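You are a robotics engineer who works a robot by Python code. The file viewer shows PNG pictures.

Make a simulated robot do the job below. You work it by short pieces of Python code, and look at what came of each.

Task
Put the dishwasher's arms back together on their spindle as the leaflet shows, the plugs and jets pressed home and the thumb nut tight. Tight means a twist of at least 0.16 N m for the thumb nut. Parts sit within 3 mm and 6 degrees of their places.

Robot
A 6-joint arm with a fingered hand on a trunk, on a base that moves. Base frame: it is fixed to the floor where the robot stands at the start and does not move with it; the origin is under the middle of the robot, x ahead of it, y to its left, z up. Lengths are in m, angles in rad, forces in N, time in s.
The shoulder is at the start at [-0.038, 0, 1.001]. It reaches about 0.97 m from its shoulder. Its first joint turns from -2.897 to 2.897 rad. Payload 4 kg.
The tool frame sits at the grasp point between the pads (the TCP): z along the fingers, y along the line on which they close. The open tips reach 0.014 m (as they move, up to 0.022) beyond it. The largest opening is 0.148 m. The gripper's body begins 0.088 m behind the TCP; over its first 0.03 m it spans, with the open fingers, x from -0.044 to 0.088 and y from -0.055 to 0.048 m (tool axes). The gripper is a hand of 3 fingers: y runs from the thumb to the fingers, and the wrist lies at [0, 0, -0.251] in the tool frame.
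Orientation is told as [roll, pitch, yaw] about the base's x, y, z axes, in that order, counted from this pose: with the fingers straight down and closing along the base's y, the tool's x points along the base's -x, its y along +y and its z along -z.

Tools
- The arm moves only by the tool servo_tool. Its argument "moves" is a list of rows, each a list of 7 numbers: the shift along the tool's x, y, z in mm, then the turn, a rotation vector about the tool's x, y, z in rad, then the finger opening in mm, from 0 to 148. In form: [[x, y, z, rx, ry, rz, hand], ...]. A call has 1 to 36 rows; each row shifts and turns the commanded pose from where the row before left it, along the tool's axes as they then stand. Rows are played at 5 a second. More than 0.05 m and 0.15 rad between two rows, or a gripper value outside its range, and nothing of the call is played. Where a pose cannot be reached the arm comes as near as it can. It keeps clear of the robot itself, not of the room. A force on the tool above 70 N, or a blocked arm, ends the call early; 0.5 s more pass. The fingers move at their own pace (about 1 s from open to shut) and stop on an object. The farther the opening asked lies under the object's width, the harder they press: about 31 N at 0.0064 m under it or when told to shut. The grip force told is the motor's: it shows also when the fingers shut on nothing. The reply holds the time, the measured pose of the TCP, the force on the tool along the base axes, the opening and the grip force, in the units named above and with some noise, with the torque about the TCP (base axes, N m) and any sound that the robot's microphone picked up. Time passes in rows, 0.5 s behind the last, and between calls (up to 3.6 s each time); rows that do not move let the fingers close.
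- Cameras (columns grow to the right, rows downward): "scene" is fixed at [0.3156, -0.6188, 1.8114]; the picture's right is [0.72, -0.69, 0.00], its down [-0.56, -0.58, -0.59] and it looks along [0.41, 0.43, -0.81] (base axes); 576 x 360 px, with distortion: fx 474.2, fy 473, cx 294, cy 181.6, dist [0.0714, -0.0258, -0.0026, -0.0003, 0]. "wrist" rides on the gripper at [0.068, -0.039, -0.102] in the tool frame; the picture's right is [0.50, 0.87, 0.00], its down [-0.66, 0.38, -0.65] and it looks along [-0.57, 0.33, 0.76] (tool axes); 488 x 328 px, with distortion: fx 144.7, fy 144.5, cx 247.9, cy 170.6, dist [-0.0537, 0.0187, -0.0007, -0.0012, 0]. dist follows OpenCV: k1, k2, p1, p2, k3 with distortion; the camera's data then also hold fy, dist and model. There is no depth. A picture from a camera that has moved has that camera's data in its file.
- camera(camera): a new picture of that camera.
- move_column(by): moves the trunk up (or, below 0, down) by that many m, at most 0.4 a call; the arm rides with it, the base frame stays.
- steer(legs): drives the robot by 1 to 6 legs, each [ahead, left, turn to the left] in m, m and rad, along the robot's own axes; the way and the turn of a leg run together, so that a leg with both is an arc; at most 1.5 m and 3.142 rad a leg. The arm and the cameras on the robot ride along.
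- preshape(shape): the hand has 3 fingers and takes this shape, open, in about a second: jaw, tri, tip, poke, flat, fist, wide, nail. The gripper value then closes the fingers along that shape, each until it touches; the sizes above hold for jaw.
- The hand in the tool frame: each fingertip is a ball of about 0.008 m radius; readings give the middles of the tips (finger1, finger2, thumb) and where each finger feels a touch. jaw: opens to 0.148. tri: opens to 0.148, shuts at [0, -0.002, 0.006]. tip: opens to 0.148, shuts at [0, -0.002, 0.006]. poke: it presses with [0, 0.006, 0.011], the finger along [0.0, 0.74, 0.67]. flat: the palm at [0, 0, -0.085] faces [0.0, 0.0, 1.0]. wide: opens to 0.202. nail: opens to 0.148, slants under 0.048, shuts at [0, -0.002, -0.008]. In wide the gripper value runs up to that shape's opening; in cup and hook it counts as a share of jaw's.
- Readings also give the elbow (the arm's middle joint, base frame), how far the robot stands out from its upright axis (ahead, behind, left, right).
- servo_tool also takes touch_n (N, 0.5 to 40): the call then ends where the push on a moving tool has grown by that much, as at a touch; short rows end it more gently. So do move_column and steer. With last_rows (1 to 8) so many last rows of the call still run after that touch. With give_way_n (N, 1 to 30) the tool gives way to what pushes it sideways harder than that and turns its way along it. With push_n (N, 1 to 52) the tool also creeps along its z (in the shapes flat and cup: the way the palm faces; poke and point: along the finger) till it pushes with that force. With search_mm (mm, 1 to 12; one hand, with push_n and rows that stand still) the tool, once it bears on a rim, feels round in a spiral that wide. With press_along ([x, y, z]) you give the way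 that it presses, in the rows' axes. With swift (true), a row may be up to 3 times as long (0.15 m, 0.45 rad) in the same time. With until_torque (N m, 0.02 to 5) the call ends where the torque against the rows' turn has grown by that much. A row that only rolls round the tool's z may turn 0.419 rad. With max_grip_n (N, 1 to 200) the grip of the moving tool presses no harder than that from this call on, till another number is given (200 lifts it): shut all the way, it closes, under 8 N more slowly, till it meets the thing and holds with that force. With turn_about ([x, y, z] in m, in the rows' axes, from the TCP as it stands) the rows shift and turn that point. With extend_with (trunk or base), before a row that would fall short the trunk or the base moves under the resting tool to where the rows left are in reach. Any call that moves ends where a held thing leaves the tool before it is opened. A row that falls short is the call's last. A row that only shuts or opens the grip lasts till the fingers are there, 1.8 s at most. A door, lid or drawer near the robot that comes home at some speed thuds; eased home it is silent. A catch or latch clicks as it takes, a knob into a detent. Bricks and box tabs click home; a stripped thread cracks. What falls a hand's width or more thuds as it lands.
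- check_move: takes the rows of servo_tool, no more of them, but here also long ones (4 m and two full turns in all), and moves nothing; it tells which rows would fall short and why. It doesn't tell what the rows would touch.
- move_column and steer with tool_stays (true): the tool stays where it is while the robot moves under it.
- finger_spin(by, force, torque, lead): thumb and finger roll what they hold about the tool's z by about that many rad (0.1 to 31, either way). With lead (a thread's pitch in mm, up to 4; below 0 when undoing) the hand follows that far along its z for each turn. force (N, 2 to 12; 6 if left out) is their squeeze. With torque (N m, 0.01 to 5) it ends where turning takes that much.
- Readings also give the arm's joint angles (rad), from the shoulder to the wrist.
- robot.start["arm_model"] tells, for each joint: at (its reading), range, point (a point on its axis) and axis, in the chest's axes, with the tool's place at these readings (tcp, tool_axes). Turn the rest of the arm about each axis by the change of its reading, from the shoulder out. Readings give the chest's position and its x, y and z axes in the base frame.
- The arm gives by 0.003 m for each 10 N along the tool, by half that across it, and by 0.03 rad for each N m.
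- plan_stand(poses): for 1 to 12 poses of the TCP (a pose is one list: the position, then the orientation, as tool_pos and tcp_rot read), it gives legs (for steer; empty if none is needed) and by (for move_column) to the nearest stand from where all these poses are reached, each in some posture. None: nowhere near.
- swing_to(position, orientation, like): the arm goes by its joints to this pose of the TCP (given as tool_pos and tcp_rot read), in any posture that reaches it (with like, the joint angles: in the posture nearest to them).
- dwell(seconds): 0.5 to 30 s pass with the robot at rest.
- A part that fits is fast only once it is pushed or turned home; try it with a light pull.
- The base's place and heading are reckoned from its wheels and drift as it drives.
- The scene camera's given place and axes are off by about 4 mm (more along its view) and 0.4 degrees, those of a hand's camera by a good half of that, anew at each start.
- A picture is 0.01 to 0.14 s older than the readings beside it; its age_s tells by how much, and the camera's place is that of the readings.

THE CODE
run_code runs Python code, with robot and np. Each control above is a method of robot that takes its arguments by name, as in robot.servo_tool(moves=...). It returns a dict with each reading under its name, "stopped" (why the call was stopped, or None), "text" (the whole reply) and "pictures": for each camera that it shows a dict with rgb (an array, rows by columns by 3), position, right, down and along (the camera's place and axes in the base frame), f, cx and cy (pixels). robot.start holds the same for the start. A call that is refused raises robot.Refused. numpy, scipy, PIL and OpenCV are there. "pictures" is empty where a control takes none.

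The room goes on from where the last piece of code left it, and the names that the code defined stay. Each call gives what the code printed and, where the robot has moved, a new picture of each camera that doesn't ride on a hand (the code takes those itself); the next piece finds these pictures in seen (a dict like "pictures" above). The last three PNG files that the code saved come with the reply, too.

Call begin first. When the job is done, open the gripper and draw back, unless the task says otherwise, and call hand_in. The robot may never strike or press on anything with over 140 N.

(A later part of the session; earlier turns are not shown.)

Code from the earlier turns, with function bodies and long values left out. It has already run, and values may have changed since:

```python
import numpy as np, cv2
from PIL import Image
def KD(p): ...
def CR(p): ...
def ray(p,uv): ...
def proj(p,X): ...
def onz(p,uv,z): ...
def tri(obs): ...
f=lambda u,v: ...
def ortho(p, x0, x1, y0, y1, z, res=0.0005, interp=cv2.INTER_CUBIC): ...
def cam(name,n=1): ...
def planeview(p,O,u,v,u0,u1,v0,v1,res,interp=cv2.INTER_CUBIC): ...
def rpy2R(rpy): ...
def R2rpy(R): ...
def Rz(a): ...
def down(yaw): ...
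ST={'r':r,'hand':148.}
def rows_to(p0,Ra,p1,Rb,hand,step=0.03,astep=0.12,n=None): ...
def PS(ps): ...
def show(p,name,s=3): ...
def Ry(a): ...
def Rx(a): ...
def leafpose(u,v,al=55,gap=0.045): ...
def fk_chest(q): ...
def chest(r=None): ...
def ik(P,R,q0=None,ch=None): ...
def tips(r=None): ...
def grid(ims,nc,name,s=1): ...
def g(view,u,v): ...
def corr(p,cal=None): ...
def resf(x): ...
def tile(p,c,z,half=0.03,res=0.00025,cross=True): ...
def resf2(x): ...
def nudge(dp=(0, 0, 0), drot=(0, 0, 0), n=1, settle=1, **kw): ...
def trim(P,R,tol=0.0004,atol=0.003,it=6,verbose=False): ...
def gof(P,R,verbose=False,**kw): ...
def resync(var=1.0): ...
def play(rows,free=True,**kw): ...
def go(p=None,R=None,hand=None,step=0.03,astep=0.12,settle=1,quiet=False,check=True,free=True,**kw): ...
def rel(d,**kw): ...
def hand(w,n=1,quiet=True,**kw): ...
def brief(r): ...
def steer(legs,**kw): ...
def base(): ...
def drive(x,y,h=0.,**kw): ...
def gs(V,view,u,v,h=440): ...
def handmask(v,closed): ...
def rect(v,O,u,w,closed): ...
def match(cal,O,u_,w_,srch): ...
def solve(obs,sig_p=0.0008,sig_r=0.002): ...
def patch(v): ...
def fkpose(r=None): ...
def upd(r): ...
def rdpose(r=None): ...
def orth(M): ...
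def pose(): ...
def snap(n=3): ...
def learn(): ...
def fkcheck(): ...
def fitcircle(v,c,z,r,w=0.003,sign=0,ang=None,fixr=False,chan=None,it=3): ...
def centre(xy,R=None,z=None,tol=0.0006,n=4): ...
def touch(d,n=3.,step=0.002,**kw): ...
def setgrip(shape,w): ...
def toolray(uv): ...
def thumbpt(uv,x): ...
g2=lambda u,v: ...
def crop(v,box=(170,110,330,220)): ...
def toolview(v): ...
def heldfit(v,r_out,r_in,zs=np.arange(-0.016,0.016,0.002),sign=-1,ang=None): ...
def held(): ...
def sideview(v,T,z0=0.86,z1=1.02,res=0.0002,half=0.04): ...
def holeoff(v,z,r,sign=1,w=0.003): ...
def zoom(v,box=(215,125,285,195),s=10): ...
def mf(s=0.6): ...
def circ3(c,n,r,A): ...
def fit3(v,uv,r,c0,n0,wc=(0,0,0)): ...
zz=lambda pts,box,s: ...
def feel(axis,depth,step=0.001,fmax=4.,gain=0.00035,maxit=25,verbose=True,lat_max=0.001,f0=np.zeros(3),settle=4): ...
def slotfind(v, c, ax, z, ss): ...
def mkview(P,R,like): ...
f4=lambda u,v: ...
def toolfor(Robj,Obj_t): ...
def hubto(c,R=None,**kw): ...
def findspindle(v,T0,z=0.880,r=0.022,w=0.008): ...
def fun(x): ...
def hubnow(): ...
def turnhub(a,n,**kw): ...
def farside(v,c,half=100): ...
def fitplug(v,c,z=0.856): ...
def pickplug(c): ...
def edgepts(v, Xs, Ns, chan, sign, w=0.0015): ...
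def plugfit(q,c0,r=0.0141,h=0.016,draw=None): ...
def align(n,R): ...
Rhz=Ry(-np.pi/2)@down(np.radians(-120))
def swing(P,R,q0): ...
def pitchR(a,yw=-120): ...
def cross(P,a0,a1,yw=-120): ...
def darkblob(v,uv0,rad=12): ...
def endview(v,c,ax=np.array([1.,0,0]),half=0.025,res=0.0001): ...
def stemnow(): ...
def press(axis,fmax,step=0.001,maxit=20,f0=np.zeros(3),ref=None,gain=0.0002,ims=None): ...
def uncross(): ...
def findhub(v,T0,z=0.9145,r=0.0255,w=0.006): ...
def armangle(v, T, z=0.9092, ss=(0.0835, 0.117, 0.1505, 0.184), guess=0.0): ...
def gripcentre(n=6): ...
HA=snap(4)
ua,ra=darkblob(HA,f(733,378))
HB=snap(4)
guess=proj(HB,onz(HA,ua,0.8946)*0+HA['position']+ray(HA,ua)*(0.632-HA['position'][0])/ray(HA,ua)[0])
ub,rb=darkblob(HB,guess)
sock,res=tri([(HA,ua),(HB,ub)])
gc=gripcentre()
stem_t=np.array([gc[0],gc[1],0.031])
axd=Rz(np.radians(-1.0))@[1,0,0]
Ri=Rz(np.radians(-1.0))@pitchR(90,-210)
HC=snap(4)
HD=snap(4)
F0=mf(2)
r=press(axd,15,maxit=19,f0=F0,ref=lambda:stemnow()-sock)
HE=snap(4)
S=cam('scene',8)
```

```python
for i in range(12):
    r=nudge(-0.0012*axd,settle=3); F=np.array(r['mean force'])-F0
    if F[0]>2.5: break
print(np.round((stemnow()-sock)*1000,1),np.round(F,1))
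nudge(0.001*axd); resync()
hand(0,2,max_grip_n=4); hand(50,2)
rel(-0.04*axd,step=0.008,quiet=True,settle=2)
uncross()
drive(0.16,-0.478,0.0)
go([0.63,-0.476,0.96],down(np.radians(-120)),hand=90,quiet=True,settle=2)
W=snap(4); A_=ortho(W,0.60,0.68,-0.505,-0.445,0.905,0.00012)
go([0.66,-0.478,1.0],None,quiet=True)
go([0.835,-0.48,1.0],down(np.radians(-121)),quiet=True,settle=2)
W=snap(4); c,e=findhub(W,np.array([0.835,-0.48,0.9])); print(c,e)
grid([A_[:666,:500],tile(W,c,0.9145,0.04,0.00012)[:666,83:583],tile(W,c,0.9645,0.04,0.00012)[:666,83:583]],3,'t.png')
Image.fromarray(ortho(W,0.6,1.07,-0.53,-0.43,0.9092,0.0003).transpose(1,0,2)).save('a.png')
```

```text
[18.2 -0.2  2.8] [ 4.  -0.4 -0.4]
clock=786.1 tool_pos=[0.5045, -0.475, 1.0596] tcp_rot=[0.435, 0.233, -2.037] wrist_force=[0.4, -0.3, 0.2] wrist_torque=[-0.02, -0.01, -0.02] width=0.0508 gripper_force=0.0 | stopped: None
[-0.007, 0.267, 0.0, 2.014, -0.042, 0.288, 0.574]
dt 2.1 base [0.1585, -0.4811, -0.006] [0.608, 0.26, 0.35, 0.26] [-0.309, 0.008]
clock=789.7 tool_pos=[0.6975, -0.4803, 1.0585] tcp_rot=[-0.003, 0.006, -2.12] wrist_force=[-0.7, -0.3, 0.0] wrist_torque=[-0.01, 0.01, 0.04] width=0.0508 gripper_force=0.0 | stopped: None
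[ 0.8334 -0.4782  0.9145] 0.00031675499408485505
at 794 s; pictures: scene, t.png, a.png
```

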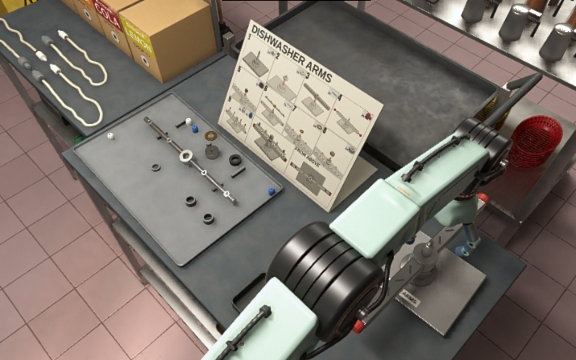

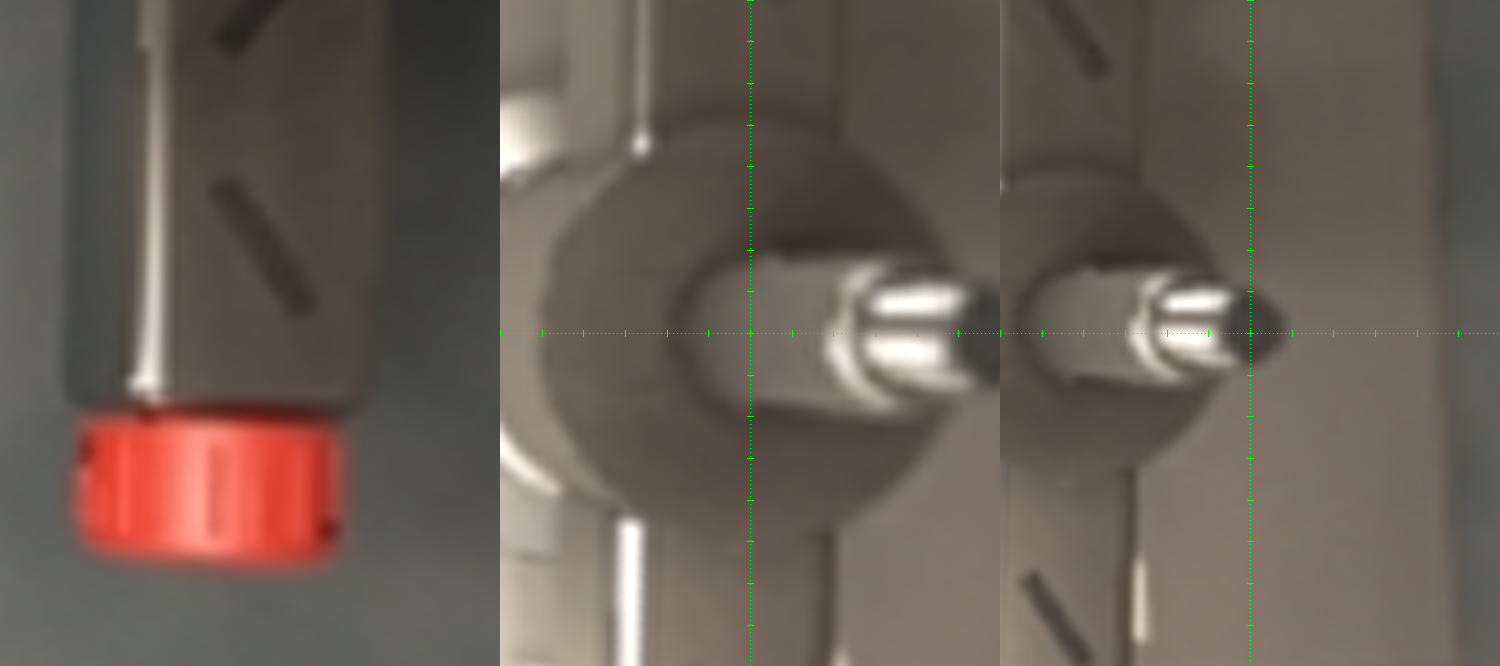

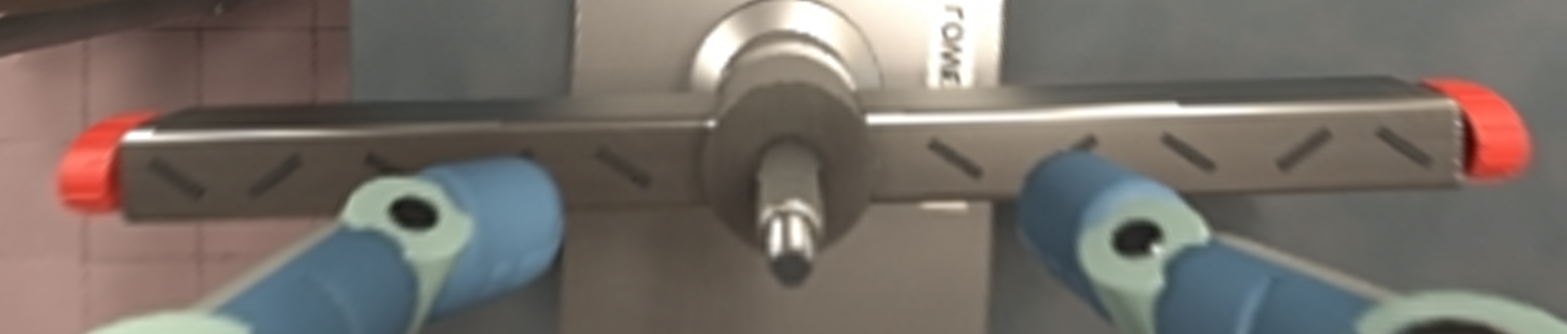

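```python
T=np.array([0.8338,-0.4785,0.9645])
go([T[0],T[1],0.935],None,step=0.012,quiet=True)
r=go([T[0],T[1],0.903],None,step=0.003,touch_n=3,quiet=True)
if not r['stopped']:
    for yw in (-45,-20.5):
        r=go([T[0],T[1],0.903],down(np.radians(yw)),astep=0.05 if yw<-30 else 0.02,settle=0 if yw<-30 else 4,until_torque=0.5,free=False,quiet=True)
        if r['stopped']: break
brief(r)
go(None,down(np.radians(-26.5)),astep=0.03,quiet=True)
go([T[0],T[1],1.01],None,step=0.01,quiet=True,settle=2)
W=snap(4)
def alongview(v,T,z,az,L=0.24,w0=-0.11,w1=0.05,res=0.0003):
    ax=np.array([np.cos(np.radians(az)),np.sin(np.radians(az)),0]); ay=np.cross([0,0,1],ax)
    im=planeview(v,np.array([T[0],T[1],z]),-ax,-ay,-L,L,w0,w1,res).copy()
    im[int(w1/res),::4]=(0,255,0)
    return im
a=alongview(W,T,0.9092,93.3); b=alongview(W,T,0.832,93.3); b[int((0.05+0.09)/0.0003),::4]=(0,255,0)
grid([a,b],1,'a.png')
```

```text
clock=809.8 tool_pos=[0.8332, -0.4807, 0.9038] tcp_rot=[0.001, 0.004, -0.357] wrist_force=[-0.8, -0.2, 0.1] mean force=[-0.6, 0.15, 0.06] wrist_torque=[0.02, 0.01, -0.02] width=0.0899 gripper_force=0.0 | stopped: None
   > touch: [-, -, [-0.0066, -0.05, 0.0051]]
at 814 s; pictures: scene, a.png
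```

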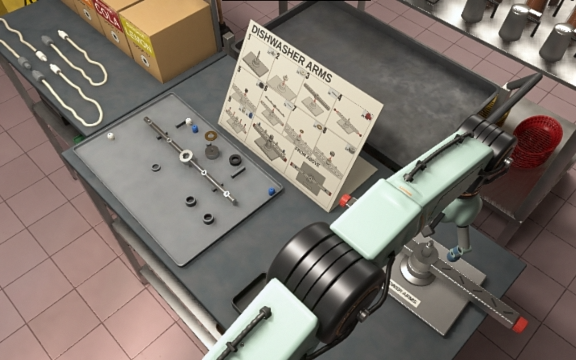

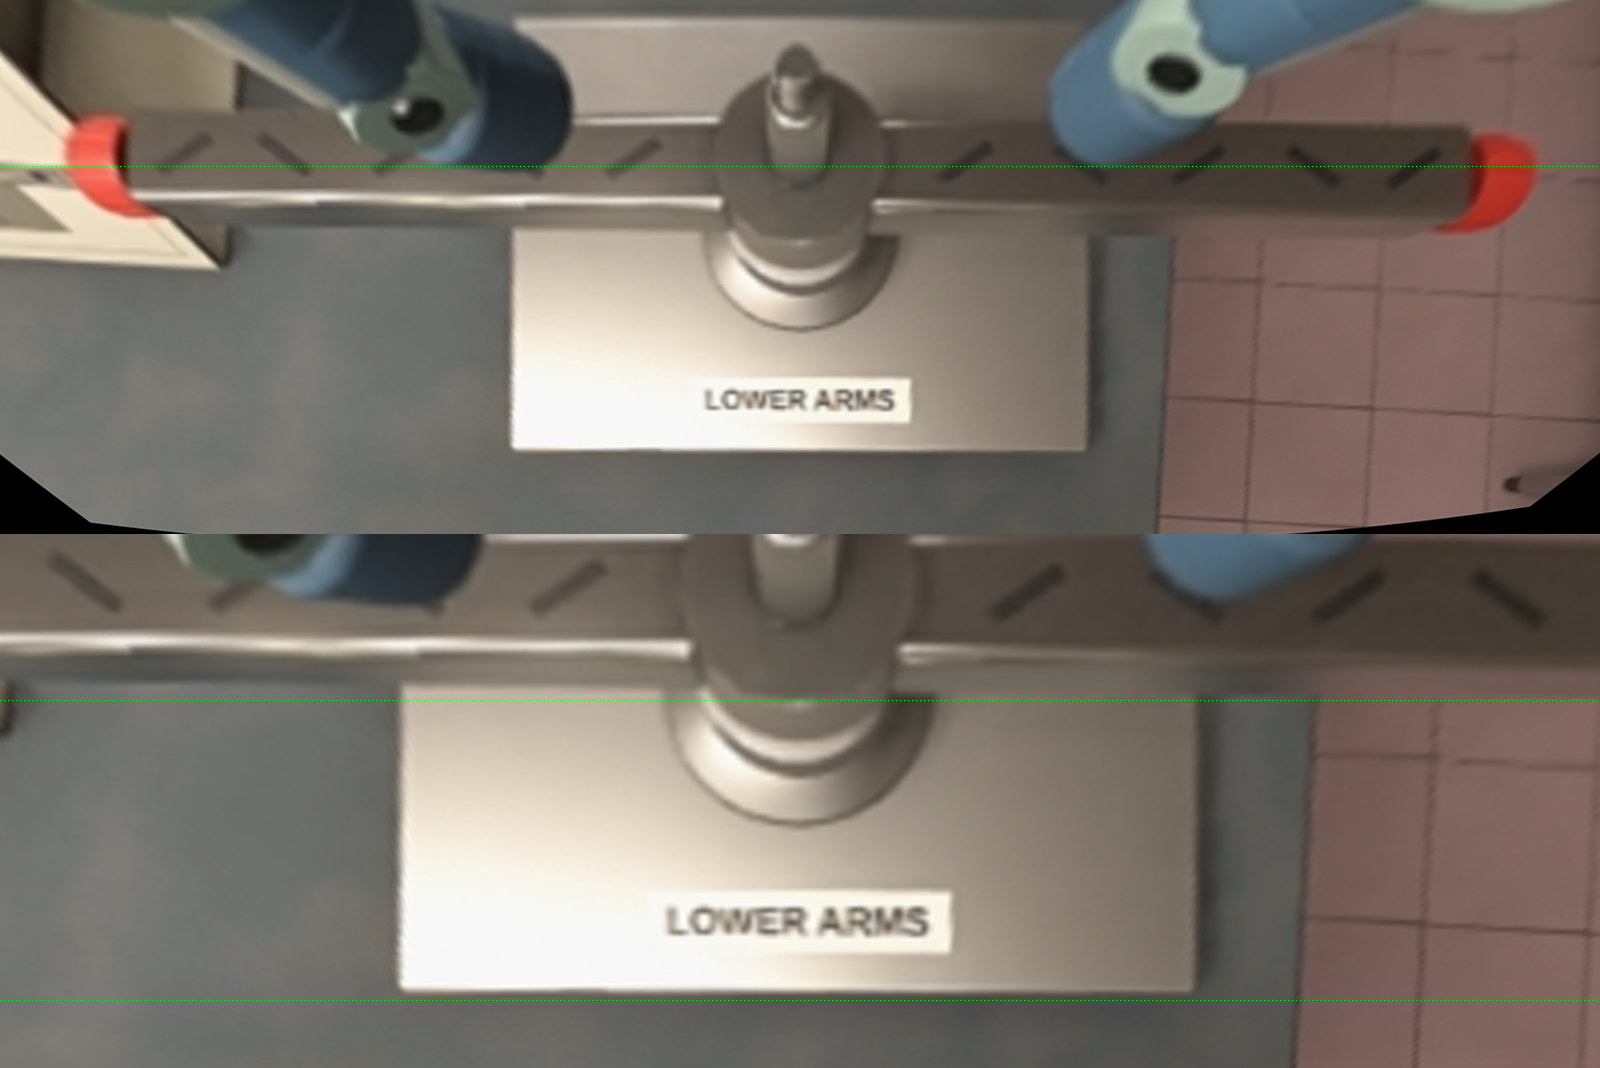

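```python
go([0.62,-0.478,1.0],down(np.radians(-60)),quiet=True)
drive(0.14,0.06)
KV=[]
for P,yw in [([0.75,0.05,0.90],-30),([0.75,0.05,0.90],-120),([0.73,0.06,0.90],-210)]:
    go(P,down(np.radians(yw)),quiet=True,settle=2); KV.append(snap(4))
grid([ortho(v,0.68,0.80,-0.02,0.20,0.835,0.00025) for v in KV],2,'a.png')
```

```text
dt 5.0 base [0.1344, 0.0495, -0.007] [0.54, 0.26, 0.35, 0.26] [-0.309, 0.008]
clock=820.8 tool_pos=[0.6078, 0.0489, 0.9996] tcp_rot=[0.002, -0.002, -1.049] wrist_force=[-0.4, -0.3, -0.1] wrist_torque=[0.0, -0.02, -0.03] width=0.0896 gripper_force=0.0 | stopped: None
at 829 s; pictures: scene, a.png
```

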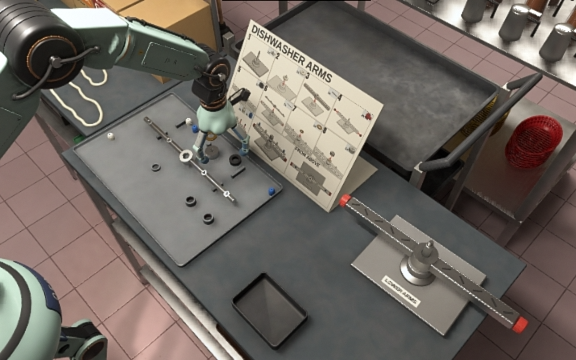

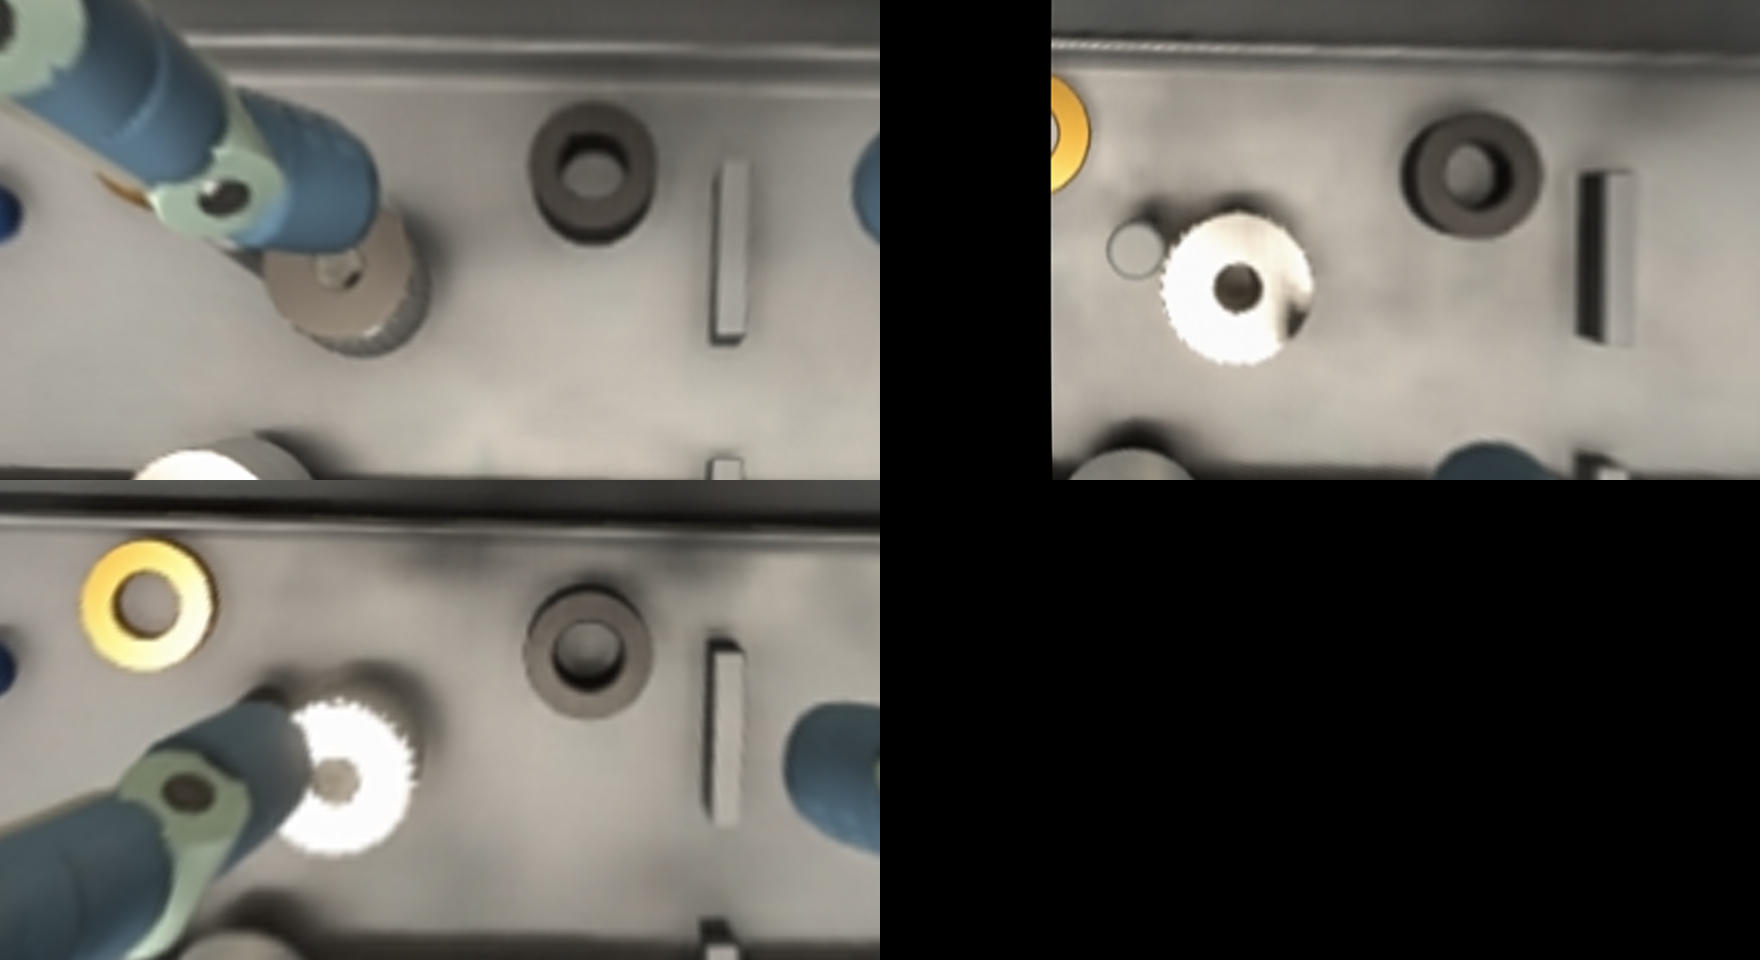

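```python
def fitring(v,c,z,r,sign,w=0.003,half=110):
    c,rr,e=fitcircle(v,c,z,r,w=w,sign=sign,ang=farside(v,c,half),it=4); print('  ring',c,round(rr,4),round(e*1000,2),'tool',v['tool'][0]); return c
for z in (0.835,0.837):
    for v in KV: fitring(v,[0.757,0.052],z,0.016,1)
go([0.757,0.052,0.90],down(np.radians(-90)),quiet=True)
setgrip('jaw',44)
go([0.757,0.052,0.858],step=0.006,quiet=True,settle=2)
W=snap(); c=fitring(W,[0.757,0.052],0.8362,0.016,1,half=80)
P=pose()[0]; r=touch([c[0]-P[0],c[1]-P[1],-0.012],2.5,0.002)
if not r['stopped']: r=touch([0,0,-0.012],2.5,0.001)
W=snap(); c=fitring(W,c,0.8362,0.016,1,half=80); grid([zoom(W,(195,90,305,200),7)],1,'a.png')
```

```text
ring [0.7585 0.0518 0.835 ] 0.0163 0.09 tool [0.7502 0.0471 0.9009]
  ring [0.7563 0.0505 0.835 ] 0.0161 0.08 tool [0.75   0.05   0.9002]
  ring [0.7564 0.053  0.835 ] 0.0163 0.08 tool [0.7308 0.0618 0.8998]
  ring [0.7575 0.0518 0.837 ] 0.0161 0.08 tool [0.7502 0.0471 0.9009]
  ring [0.7562 0.0515 0.837 ] 0.0159 0.07 tool [0.75   0.05   0.9002]
  ring [0.7571 0.0531 0.837 ] 0.0161 0.08 tool [0.7308 0.0618 0.8998]
jaw width 0.0436 [[0.025, 0.0152, 0.0059], [-0.0258, 0.0152, 0.0062], [0.0, -0.0298, 0.006]]
  ring [0.7573 0.0507 0.8362] 0.0159 0.07 tool [0.759  0.0519 0.8583]
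clock=840.0 tool_pos=[0.7572, 0.0499, 0.8488] tcp_rot=[0.0, -0.002, -1.574] wrist_force=[-0.9, 0.3, -0.2] wrist_torque=[-0.01, -0.03, -0.02] width=0.0436 gripper_force=0.0 | stopped: None
   fk [0.7566 0.0515 0.8466]
clock=842.7 tool_pos=[0.7541, 0.0504, 0.8393] tcp_rot=[0.0, 0.0, -1.574] wrist_force=[0.1, 0.0, 1.0] wrist_torque=[-0.01, 0.02, -0.03] width=0.0451 gripper_force=0.1 | stopped: stopped in row 11: the force on the tool changed by as much as was asked; the commanded pose now lies on the row's line, as far along as the tool got
   > touch: [-, -, [0.0009, -0.0327, 0.0143]]
   > stopped in row 11: the force on the tool changed by as much as was asked; the commanded pose now lies on the row's line, as far along as the tool got
   fk [0.7565 0.0502 0.8384]
  ring [0.7577 0.0505 0.8362] 0.0159 0.08 tool [0.7565 0.0502 0.8384]
at 843 s; pictures: scene, a.png
```

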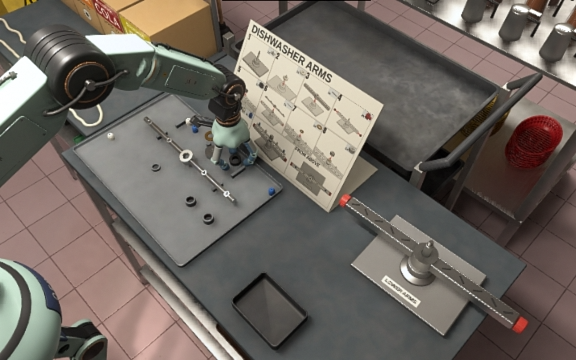

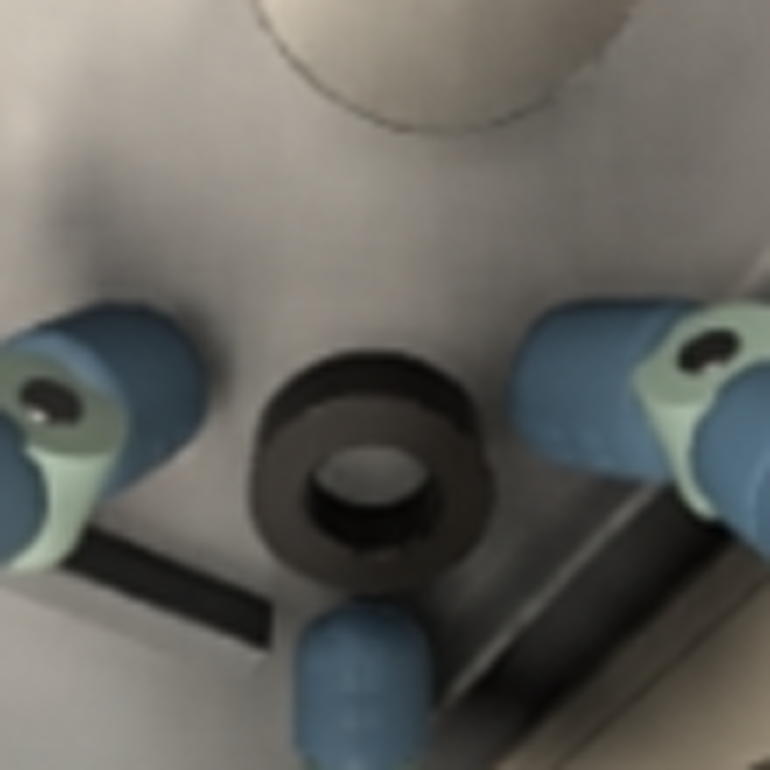

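```python
r=hand(0,3,max_grip_n=5); r=hand(0,3,quiet=False,max_grip_n=9)
r=rel([0,0,0.02],step=0.003,free=False)
if not r['stopped']:
    rel([0,0,0.03],step=0.008,quiet=True)
    gc=gripcentre()
W=snap(4); grid([zoom(W,(195,90,305,200),7)],1,'a.png')
for z in (-0.001,-0.002,-0.003): holeoff(W,z,0.0087,sign=0,w=0.002)
```

```text
clock=844.6 tool_pos=[0.7542, 0.0504, 0.8392] tcp_rot=[0.0, -0.002, -1.574] wrist_force=[0.1, 0.4, -0.7] mean force=[0.03, -0.04, 0.15] wrist_torque=[-0.02, -0.01, 0.0] width=0.0288 gripper_force=9.0 | stopped: None
   > touch: [[0.0154, 0.0083, 0.0049], [-0.0137, 0.0096, 0.0045], [-0.0008, -0.014, 0.005]]
clock=846.3 tool_pos=[0.7547, 0.049, 0.8586] tcp_rot=[0.0, -0.002, -1.574] wrist_force=[0.3, 0.7, 1.0] wrist_torque=[0.01, -0.07, -0.01] width=0.0288 gripper_force=8.4 | stopped: None
   > touch: [[0.0147, 0.0084, 0.0058], [-0.0136, 0.01, 0.0049], [-0.001, -0.0134, 0.0048]]
  grip centre [0.66 1.47] r 15.52 z [5.2 4.9 4.8]
  hole in hand [ 0.2  1.  -1. ] r 8.37 fit 0.22
  hole in hand [ 0.9  1.4 -2. ] r 8.45 fit 0.21
  hole in hand [ 1.6  1.7 -3. ] r 8.53 fit 0.22
at 851 s; pictures: scene, a.png
```

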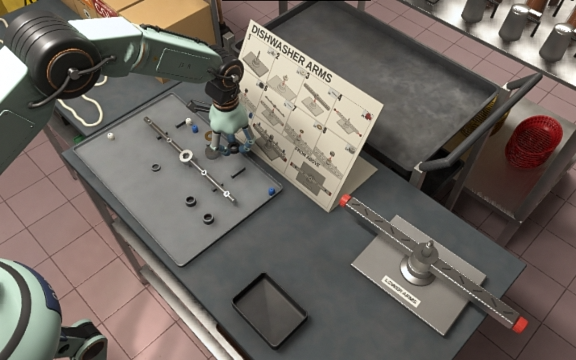

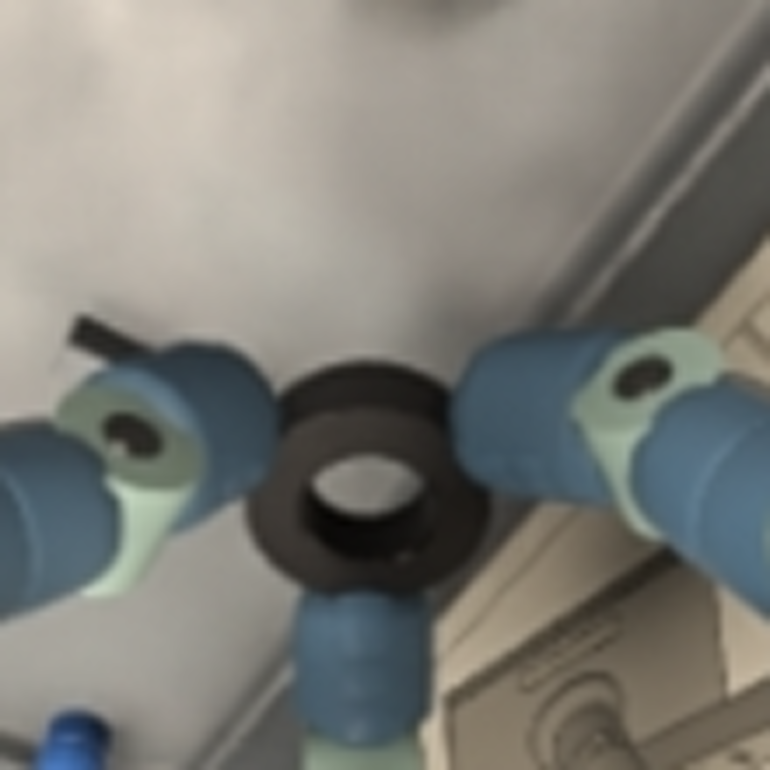

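```python
def tospindle(z=1.01,zc=0.93):
    P=ST['cmd'][0]; b=base()
    go([b[0]+0.47,b[1],zc],down(np.radians(-60)),step=0.02,astep=0.08,quiet=True)
    drive(0.155,-0.478)
    if abs(base()[0]-0.161)>0.005 or abs(base()[1]+0.478)>0.02: drive(0.162,-0.478)
    P=ST['cmd'][0]; go([0.66,-0.478,z],down(np.radians(-60)),step=0.02,quiet=True)
def tipviews(z=1.01,yaws=(-30,-120),T0=None):
    T0=T if T0 is None else T0; V=[]
    for yw in yaws:
        go([T0[0],T0[1],z],down(np.radians(yw)),step=0.02,astep=0.1,quiet=True,settle=2); V.append(snap(4))
    grid([tile(v,T0,0.9645,0.02,0.00005) for v in V],2,'t.png'); return V
tospindle(); V=tipviews(); print(T,held())
```

```text
dt 5.6 base [0.1589, -0.511, -0.009] [0.522, 0.26, 0.349, 0.26] [-0.309, 0.008]
clock=858.3 tool_pos=[0.6209, -0.5141, 0.9301] tcp_rot=[-0.001, -0.001, -1.044] wrist_force=[1.1, -0.6, -0.4] wrist_torque=[-0.01, -0.01, 0.0] width=0.0291 gripper_force=9.0 | stopped: None
   > touch: [[0.0142, 0.0075, 0.005], [-0.0139, 0.0098, 0.0047], [-0.0009, -0.014, 0.0052]]
dt 1.3 base [0.163, -0.4793, -0.0] [0.521, 0.26, 0.35, 0.26] [-0.309, 0.008]
clock=859.6 tool_pos=[0.623, -0.4755, 0.93] tcp_rot=[-0.001, -0.001, -1.038] wrist_force=[-0.7, 0.8, -0.8] wrist_torque=[0.0, -0.01, 0.0] width=0.0291 gripper_force=9.0 | stopped: None
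   > touch: [[0.0131, 0.0079, 0.005], [-0.0142, 0.0086, 0.0044], [-0.0001, -0.0139, 0.0049]]
[ 0.8338 -0.4785  0.9645] (0.029, 8.8, [[0.0143, 0.0084, 0.0048], [-0.0133, 0.0087, 0.0052], [-0.0006, -0.0145, 0.0048]])
at 867 s; pictures: scene, t.png
```

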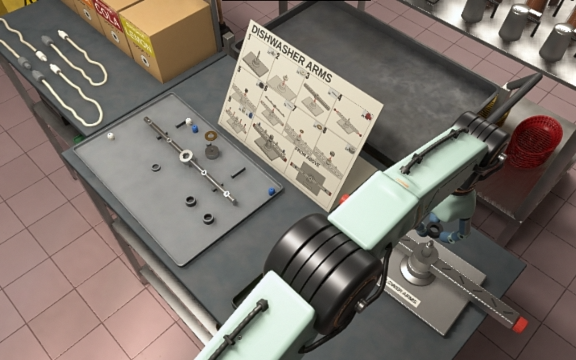

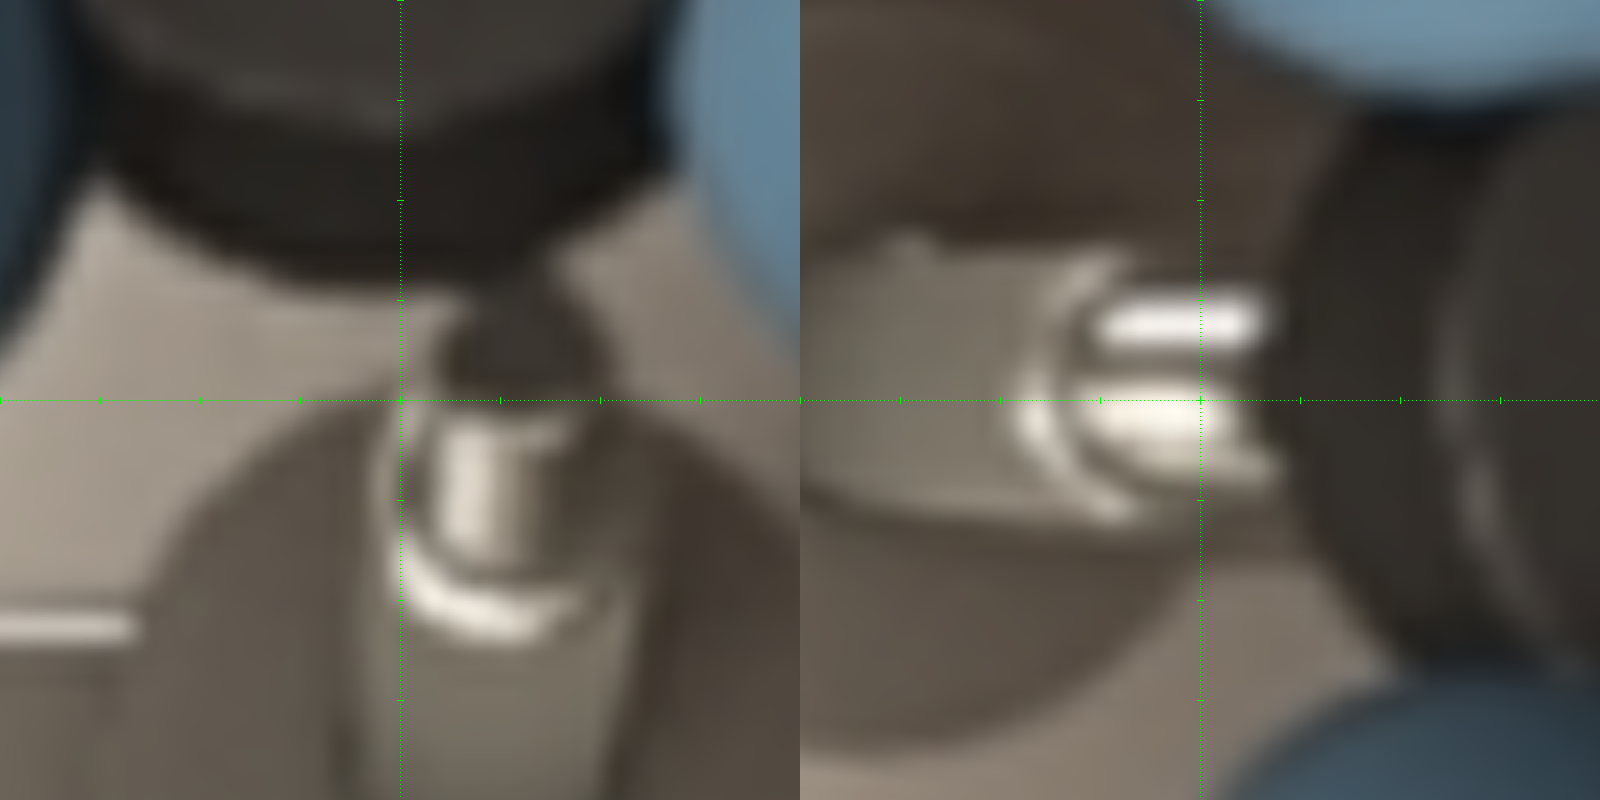

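```python
T=np.array([0.8341,-0.4842,0.9645]); part_t=np.array([0.0006,0.0013,0.0])
def partnow(): P,R=pose(); return P+R@part_t
def partto(c,R=None,**kw):
    R=ST['cmd'][1] if R is None else R
    return go(np.array(c)-R@part_t,R,**kw)
partto([T[0],T[1],0.985],step=0.005,quiet=True,settle=2); F0=mf(1.5); print(partnow(),F0)
W=snap(4); a=sideview(W,T,0.92,1.0,0.00012,0.03)
r=partto([T[0],T[1],0.958],step=0.0015,touch_n=2.5,free=False); print(partnow(),mf()-F0)
W=snap(4); grid([a,sideview(W,T,0.92,1.0,0.00012,0.03)],2,'a.png')
```

```text
[ 0.834  -0.4843  0.9853] [ 0.01 -0.14 -0.15]
clock=874.6 tool_pos=[0.8303, -0.4856, 0.963] tcp_rot=[0.001, -0.002, -2.091] wrist_force=[0.5, -0.3, 0.8] wrist_torque=[0.01, -0.04, 0.01] width=0.0287 gripper_force=9.4 | stopped: stopped in row 18: the force on the tool changed by as much as was asked; the commanded pose now lies on the row's line, as far along as the tool got
   > touch: [[0.0136, 0.0084, 0.0044], [-0.0138, 0.009, 0.0046], [-0.0018, -0.0148, 0.0055]]
   > stopped in row 18: the force on the tool changed by as much as was asked; the commanded pose now lies on the row's line, as far along as the tool got
[ 0.8331 -0.4857  0.964 ] [-0.11  0.18  1.07]
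at 875 s; pictures: scene, a.png
```

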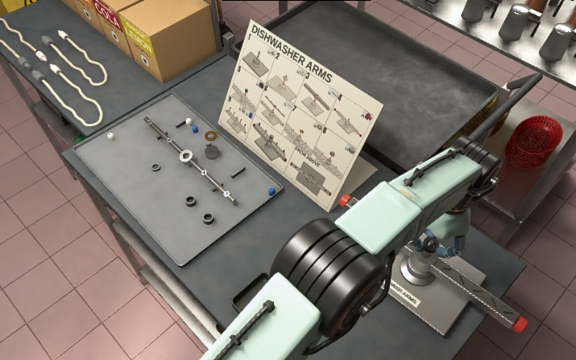

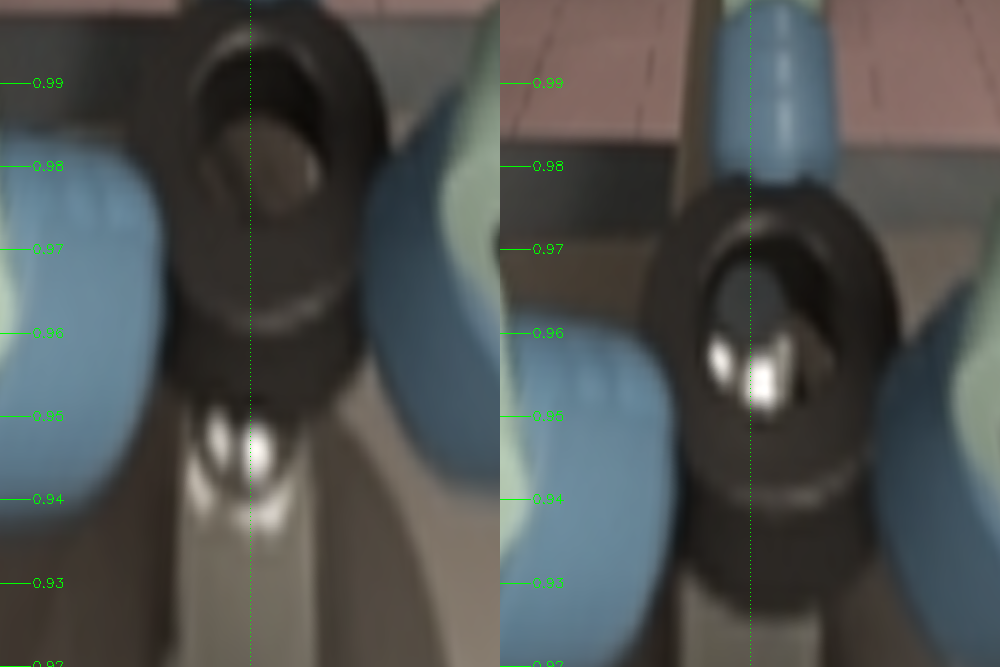

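```python
nudge([0,0,0.001],settle=0); nudge([0.0025,0.0015,0],settle=2); resync(); print(partnow())
W=snap(4); a=sideview(W,T,0.92,1.0,0.00012,0.03)
r=feel([0,0,-1],0.010,step=0.001,maxit=14,fmax=3,f0=F0,gain=0.0005)
W=snap(4); grid([a,sideview(W,T,0.92,1.0,0.00012,0.03)],2,'a.png')
```

```text
[ 0.8354 -0.4836  0.9642]
   [-0.   0.3 -0.8] [ 0.8349 -0.4842  0.9638] [-0.4  0.2 -0.1] 0.0287 9.1 []
   [ 0.   0.  -0.9] [ 0.8349 -0.4842  0.9638] [-0.3 -0.1  0. ] 0.0287 8.9 []
   [ 0.   0.  -0.9] [ 0.8346 -0.4842  0.9625] [-0.4  0.1  1.2] 0.0287 8.5 []
   [ 0.   0.  -0.5] [ 0.8341 -0.4835  0.9615] [0.  0.1 0.7] 0.0287 9.1 []
   [ 0.   0.  -0.7] [ 0.8337 -0.4822  0.9609] [-0.6  0.1  0. ] 0.0287 9.3 []
   [-0.3  0.1 -0.9] [ 0.834  -0.4821  0.9592] [0.  0.  0.5] 0.0287 9.1 []
   [ 0.   0.  -0.8] [ 0.8346 -0.4835  0.9588] [-0.8  0.4  0.6] 0.0287 8.9 []
   [-0.4  0.2 -0.7] [ 0.834  -0.4821  0.9577] [-0.4 -0.5  0.2] 0.0287 9.0 []
   [-0.2 -0.2 -0.9] [ 0.8335 -0.4835  0.9564] [0.2 0.2 0. ] 0.0289 9.0 []
   [ 0.   0.  -0.9] [ 0.8336 -0.4835  0.955 ] [-0.   0.2  0. ] 0.0289 9.2 []
   [ 0.   0.  -0.9] [ 0.8334 -0.4835  0.9544] [ 0.2 -0.  -0.3] 0.0289 9.0 []
   [ 0.  0. -1.] [ 0.8334 -0.4835  0.9537] [-0.4  0.6 -0.2] 0.0289 9.0 []
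at 891 s; pictures: scene, a.png
```

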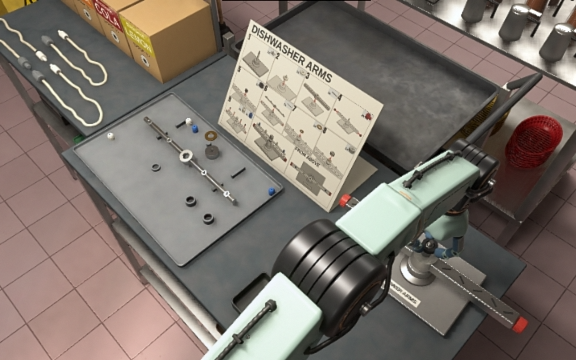

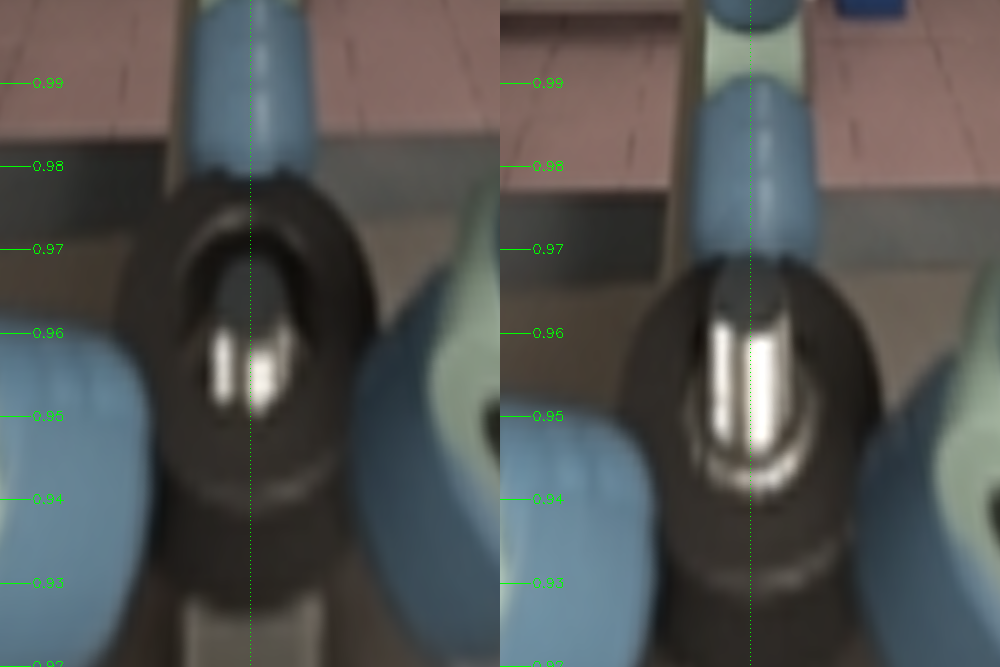

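```python
r=touch([0,0,-0.032],3.5,0.0015); print(partnow(),mf()-F0)
Tc=partnow()
r=hand(48,2,quiet=False)
go([Tc[0],Tc[1],0.975],step=0.006,quiet=True,settle=2)
A=snap(4)
go([Tc[0],Tc[1],0.985],down(np.radians(-30)),quiet=True,settle=2); B=snap(4)
grid([sideview(v,Tc,0.87,0.98,0.00014,0.04) for v in (A,B)],2,'a.png')
for z in (0.925,0.927,0.929):
    print(z,[fitcircle(v,Tc,z,0.016,w=0.002,sign=1,ang=np.r_[farside(v,Tc,0)+np.arange(40,100,5),farside(v,Tc,0)-np.arange(40,100,5)])[:2] for v in (A,B)])
```

```text
clock=895.2 tool_pos=[0.8331, -0.4835, 0.9261] tcp_rot=[-0.001, -0.002, -2.091] wrist_force=[0.1, 0.2, 0.7] wrist_torque=[0.03, 0.01, 0.04] width=0.0289 gripper_force=8.7 | stopped: stopped in row 20: the force on the tool changed by as much as was asked; the commanded pose now lies on the row's line, as far along as the tool got
   > touch: [[0.0142, 0.0084, 0.0046], [-0.0138, 0.0089, 0.0055], [-0.0001, -0.0149, 0.0063]]
   > stopped in row 20: the force on the tool changed by as much as was asked; the commanded pose now lies on the row's line, as far along as the tool got
   fk [ 0.8346 -0.4822  0.9276]
[ 0.836  -0.4824  0.9276] [-0.37 -0.08  1.12]
clock=897.1 tool_pos=[0.8332, -0.4835, 0.9259] tcp_rot=[0.001, -0.002, -2.091] wrist_force=[0.0, 0.4, 0.9] mean force=[-0.04, -0.26, 0.42] wrist_torque=[-0.03, 0.01, 0.0] width=0.0484 gripper_force=0.0 | stopped: None
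0.925 [(array([ 0.8354, -0.4831,  0.925 ]), np.float64(0.016879878835181095)), (array([ 0.8355, -0.4835,  0.925 ]), np.float64(0.016023434423970292))]
0.927 [(array([ 0.8354, -0.4819,  0.927 ]), np.float64(0.01666993301068888)), (array([ 0.8344, -0.4835,  0.927 ]), np.float64(0.015855605759489994))]
0.929 [(array([ 0.8354, -0.4809,  0.929 ]), np.float64(0.016444619954862044)), (array([ 0.8334, -0.4834,  0.929 ]), np.float64(0.015659082950922814))]
at 903 s; pictures: scene, a.png
```

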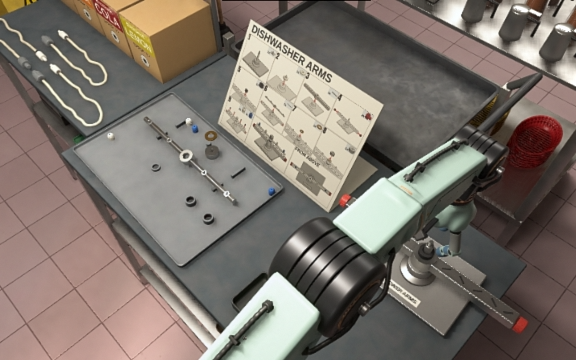

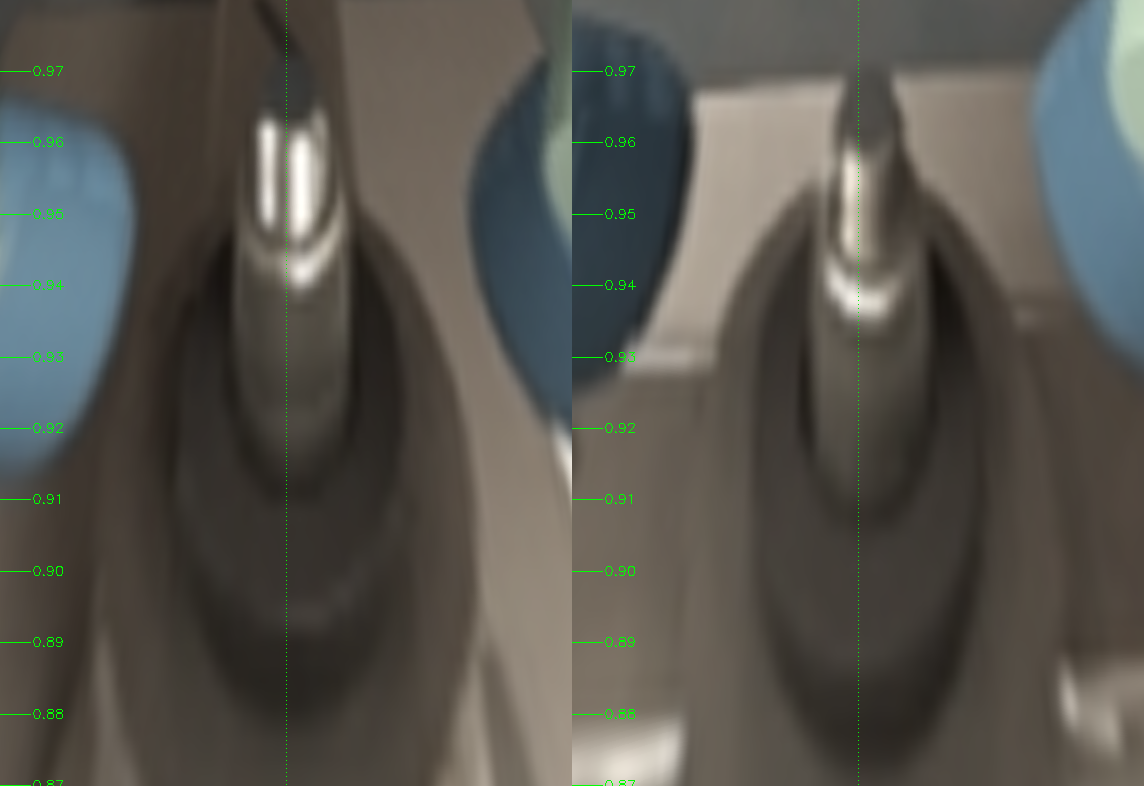

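```python
go([0.80,-0.48,1.01],None,quiet=True)
go([0.62,-0.478,1.0],down(np.radians(-60)),quiet=True)
drive(0.13,0.136)
RV=[]
for P,yw in [([0.66,0.136,0.91],-120),([0.66,0.136,0.91],-210),([0.66,0.136,0.91],-120),([0.66,0.136,0.91],-30)]:
    go(P,down(np.radians(yw)),hand=148,quiet=True,settle=2); RV.append(snap(4))
grid([v['rgb'][:220] for v in RV],2,'a.png',2)
```

```text
dt 5.8 base [0.1307, 0.1524, -0.014] [0.523, 0.26, 0.35, 0.26] [-0.309, 0.008]
clock=911.2 tool_pos=[0.5929, 0.147, 1.0002] tcp_rot=[-0.003, 0.006, -1.069] wrist_force=[0.2, -0.4, 0.3] wrist_torque=[-0.02, 0.03, 0.01] width=0.0478 gripper_force=0.0 | stopped: None
at 924 s; pictures: scene, a.png
```

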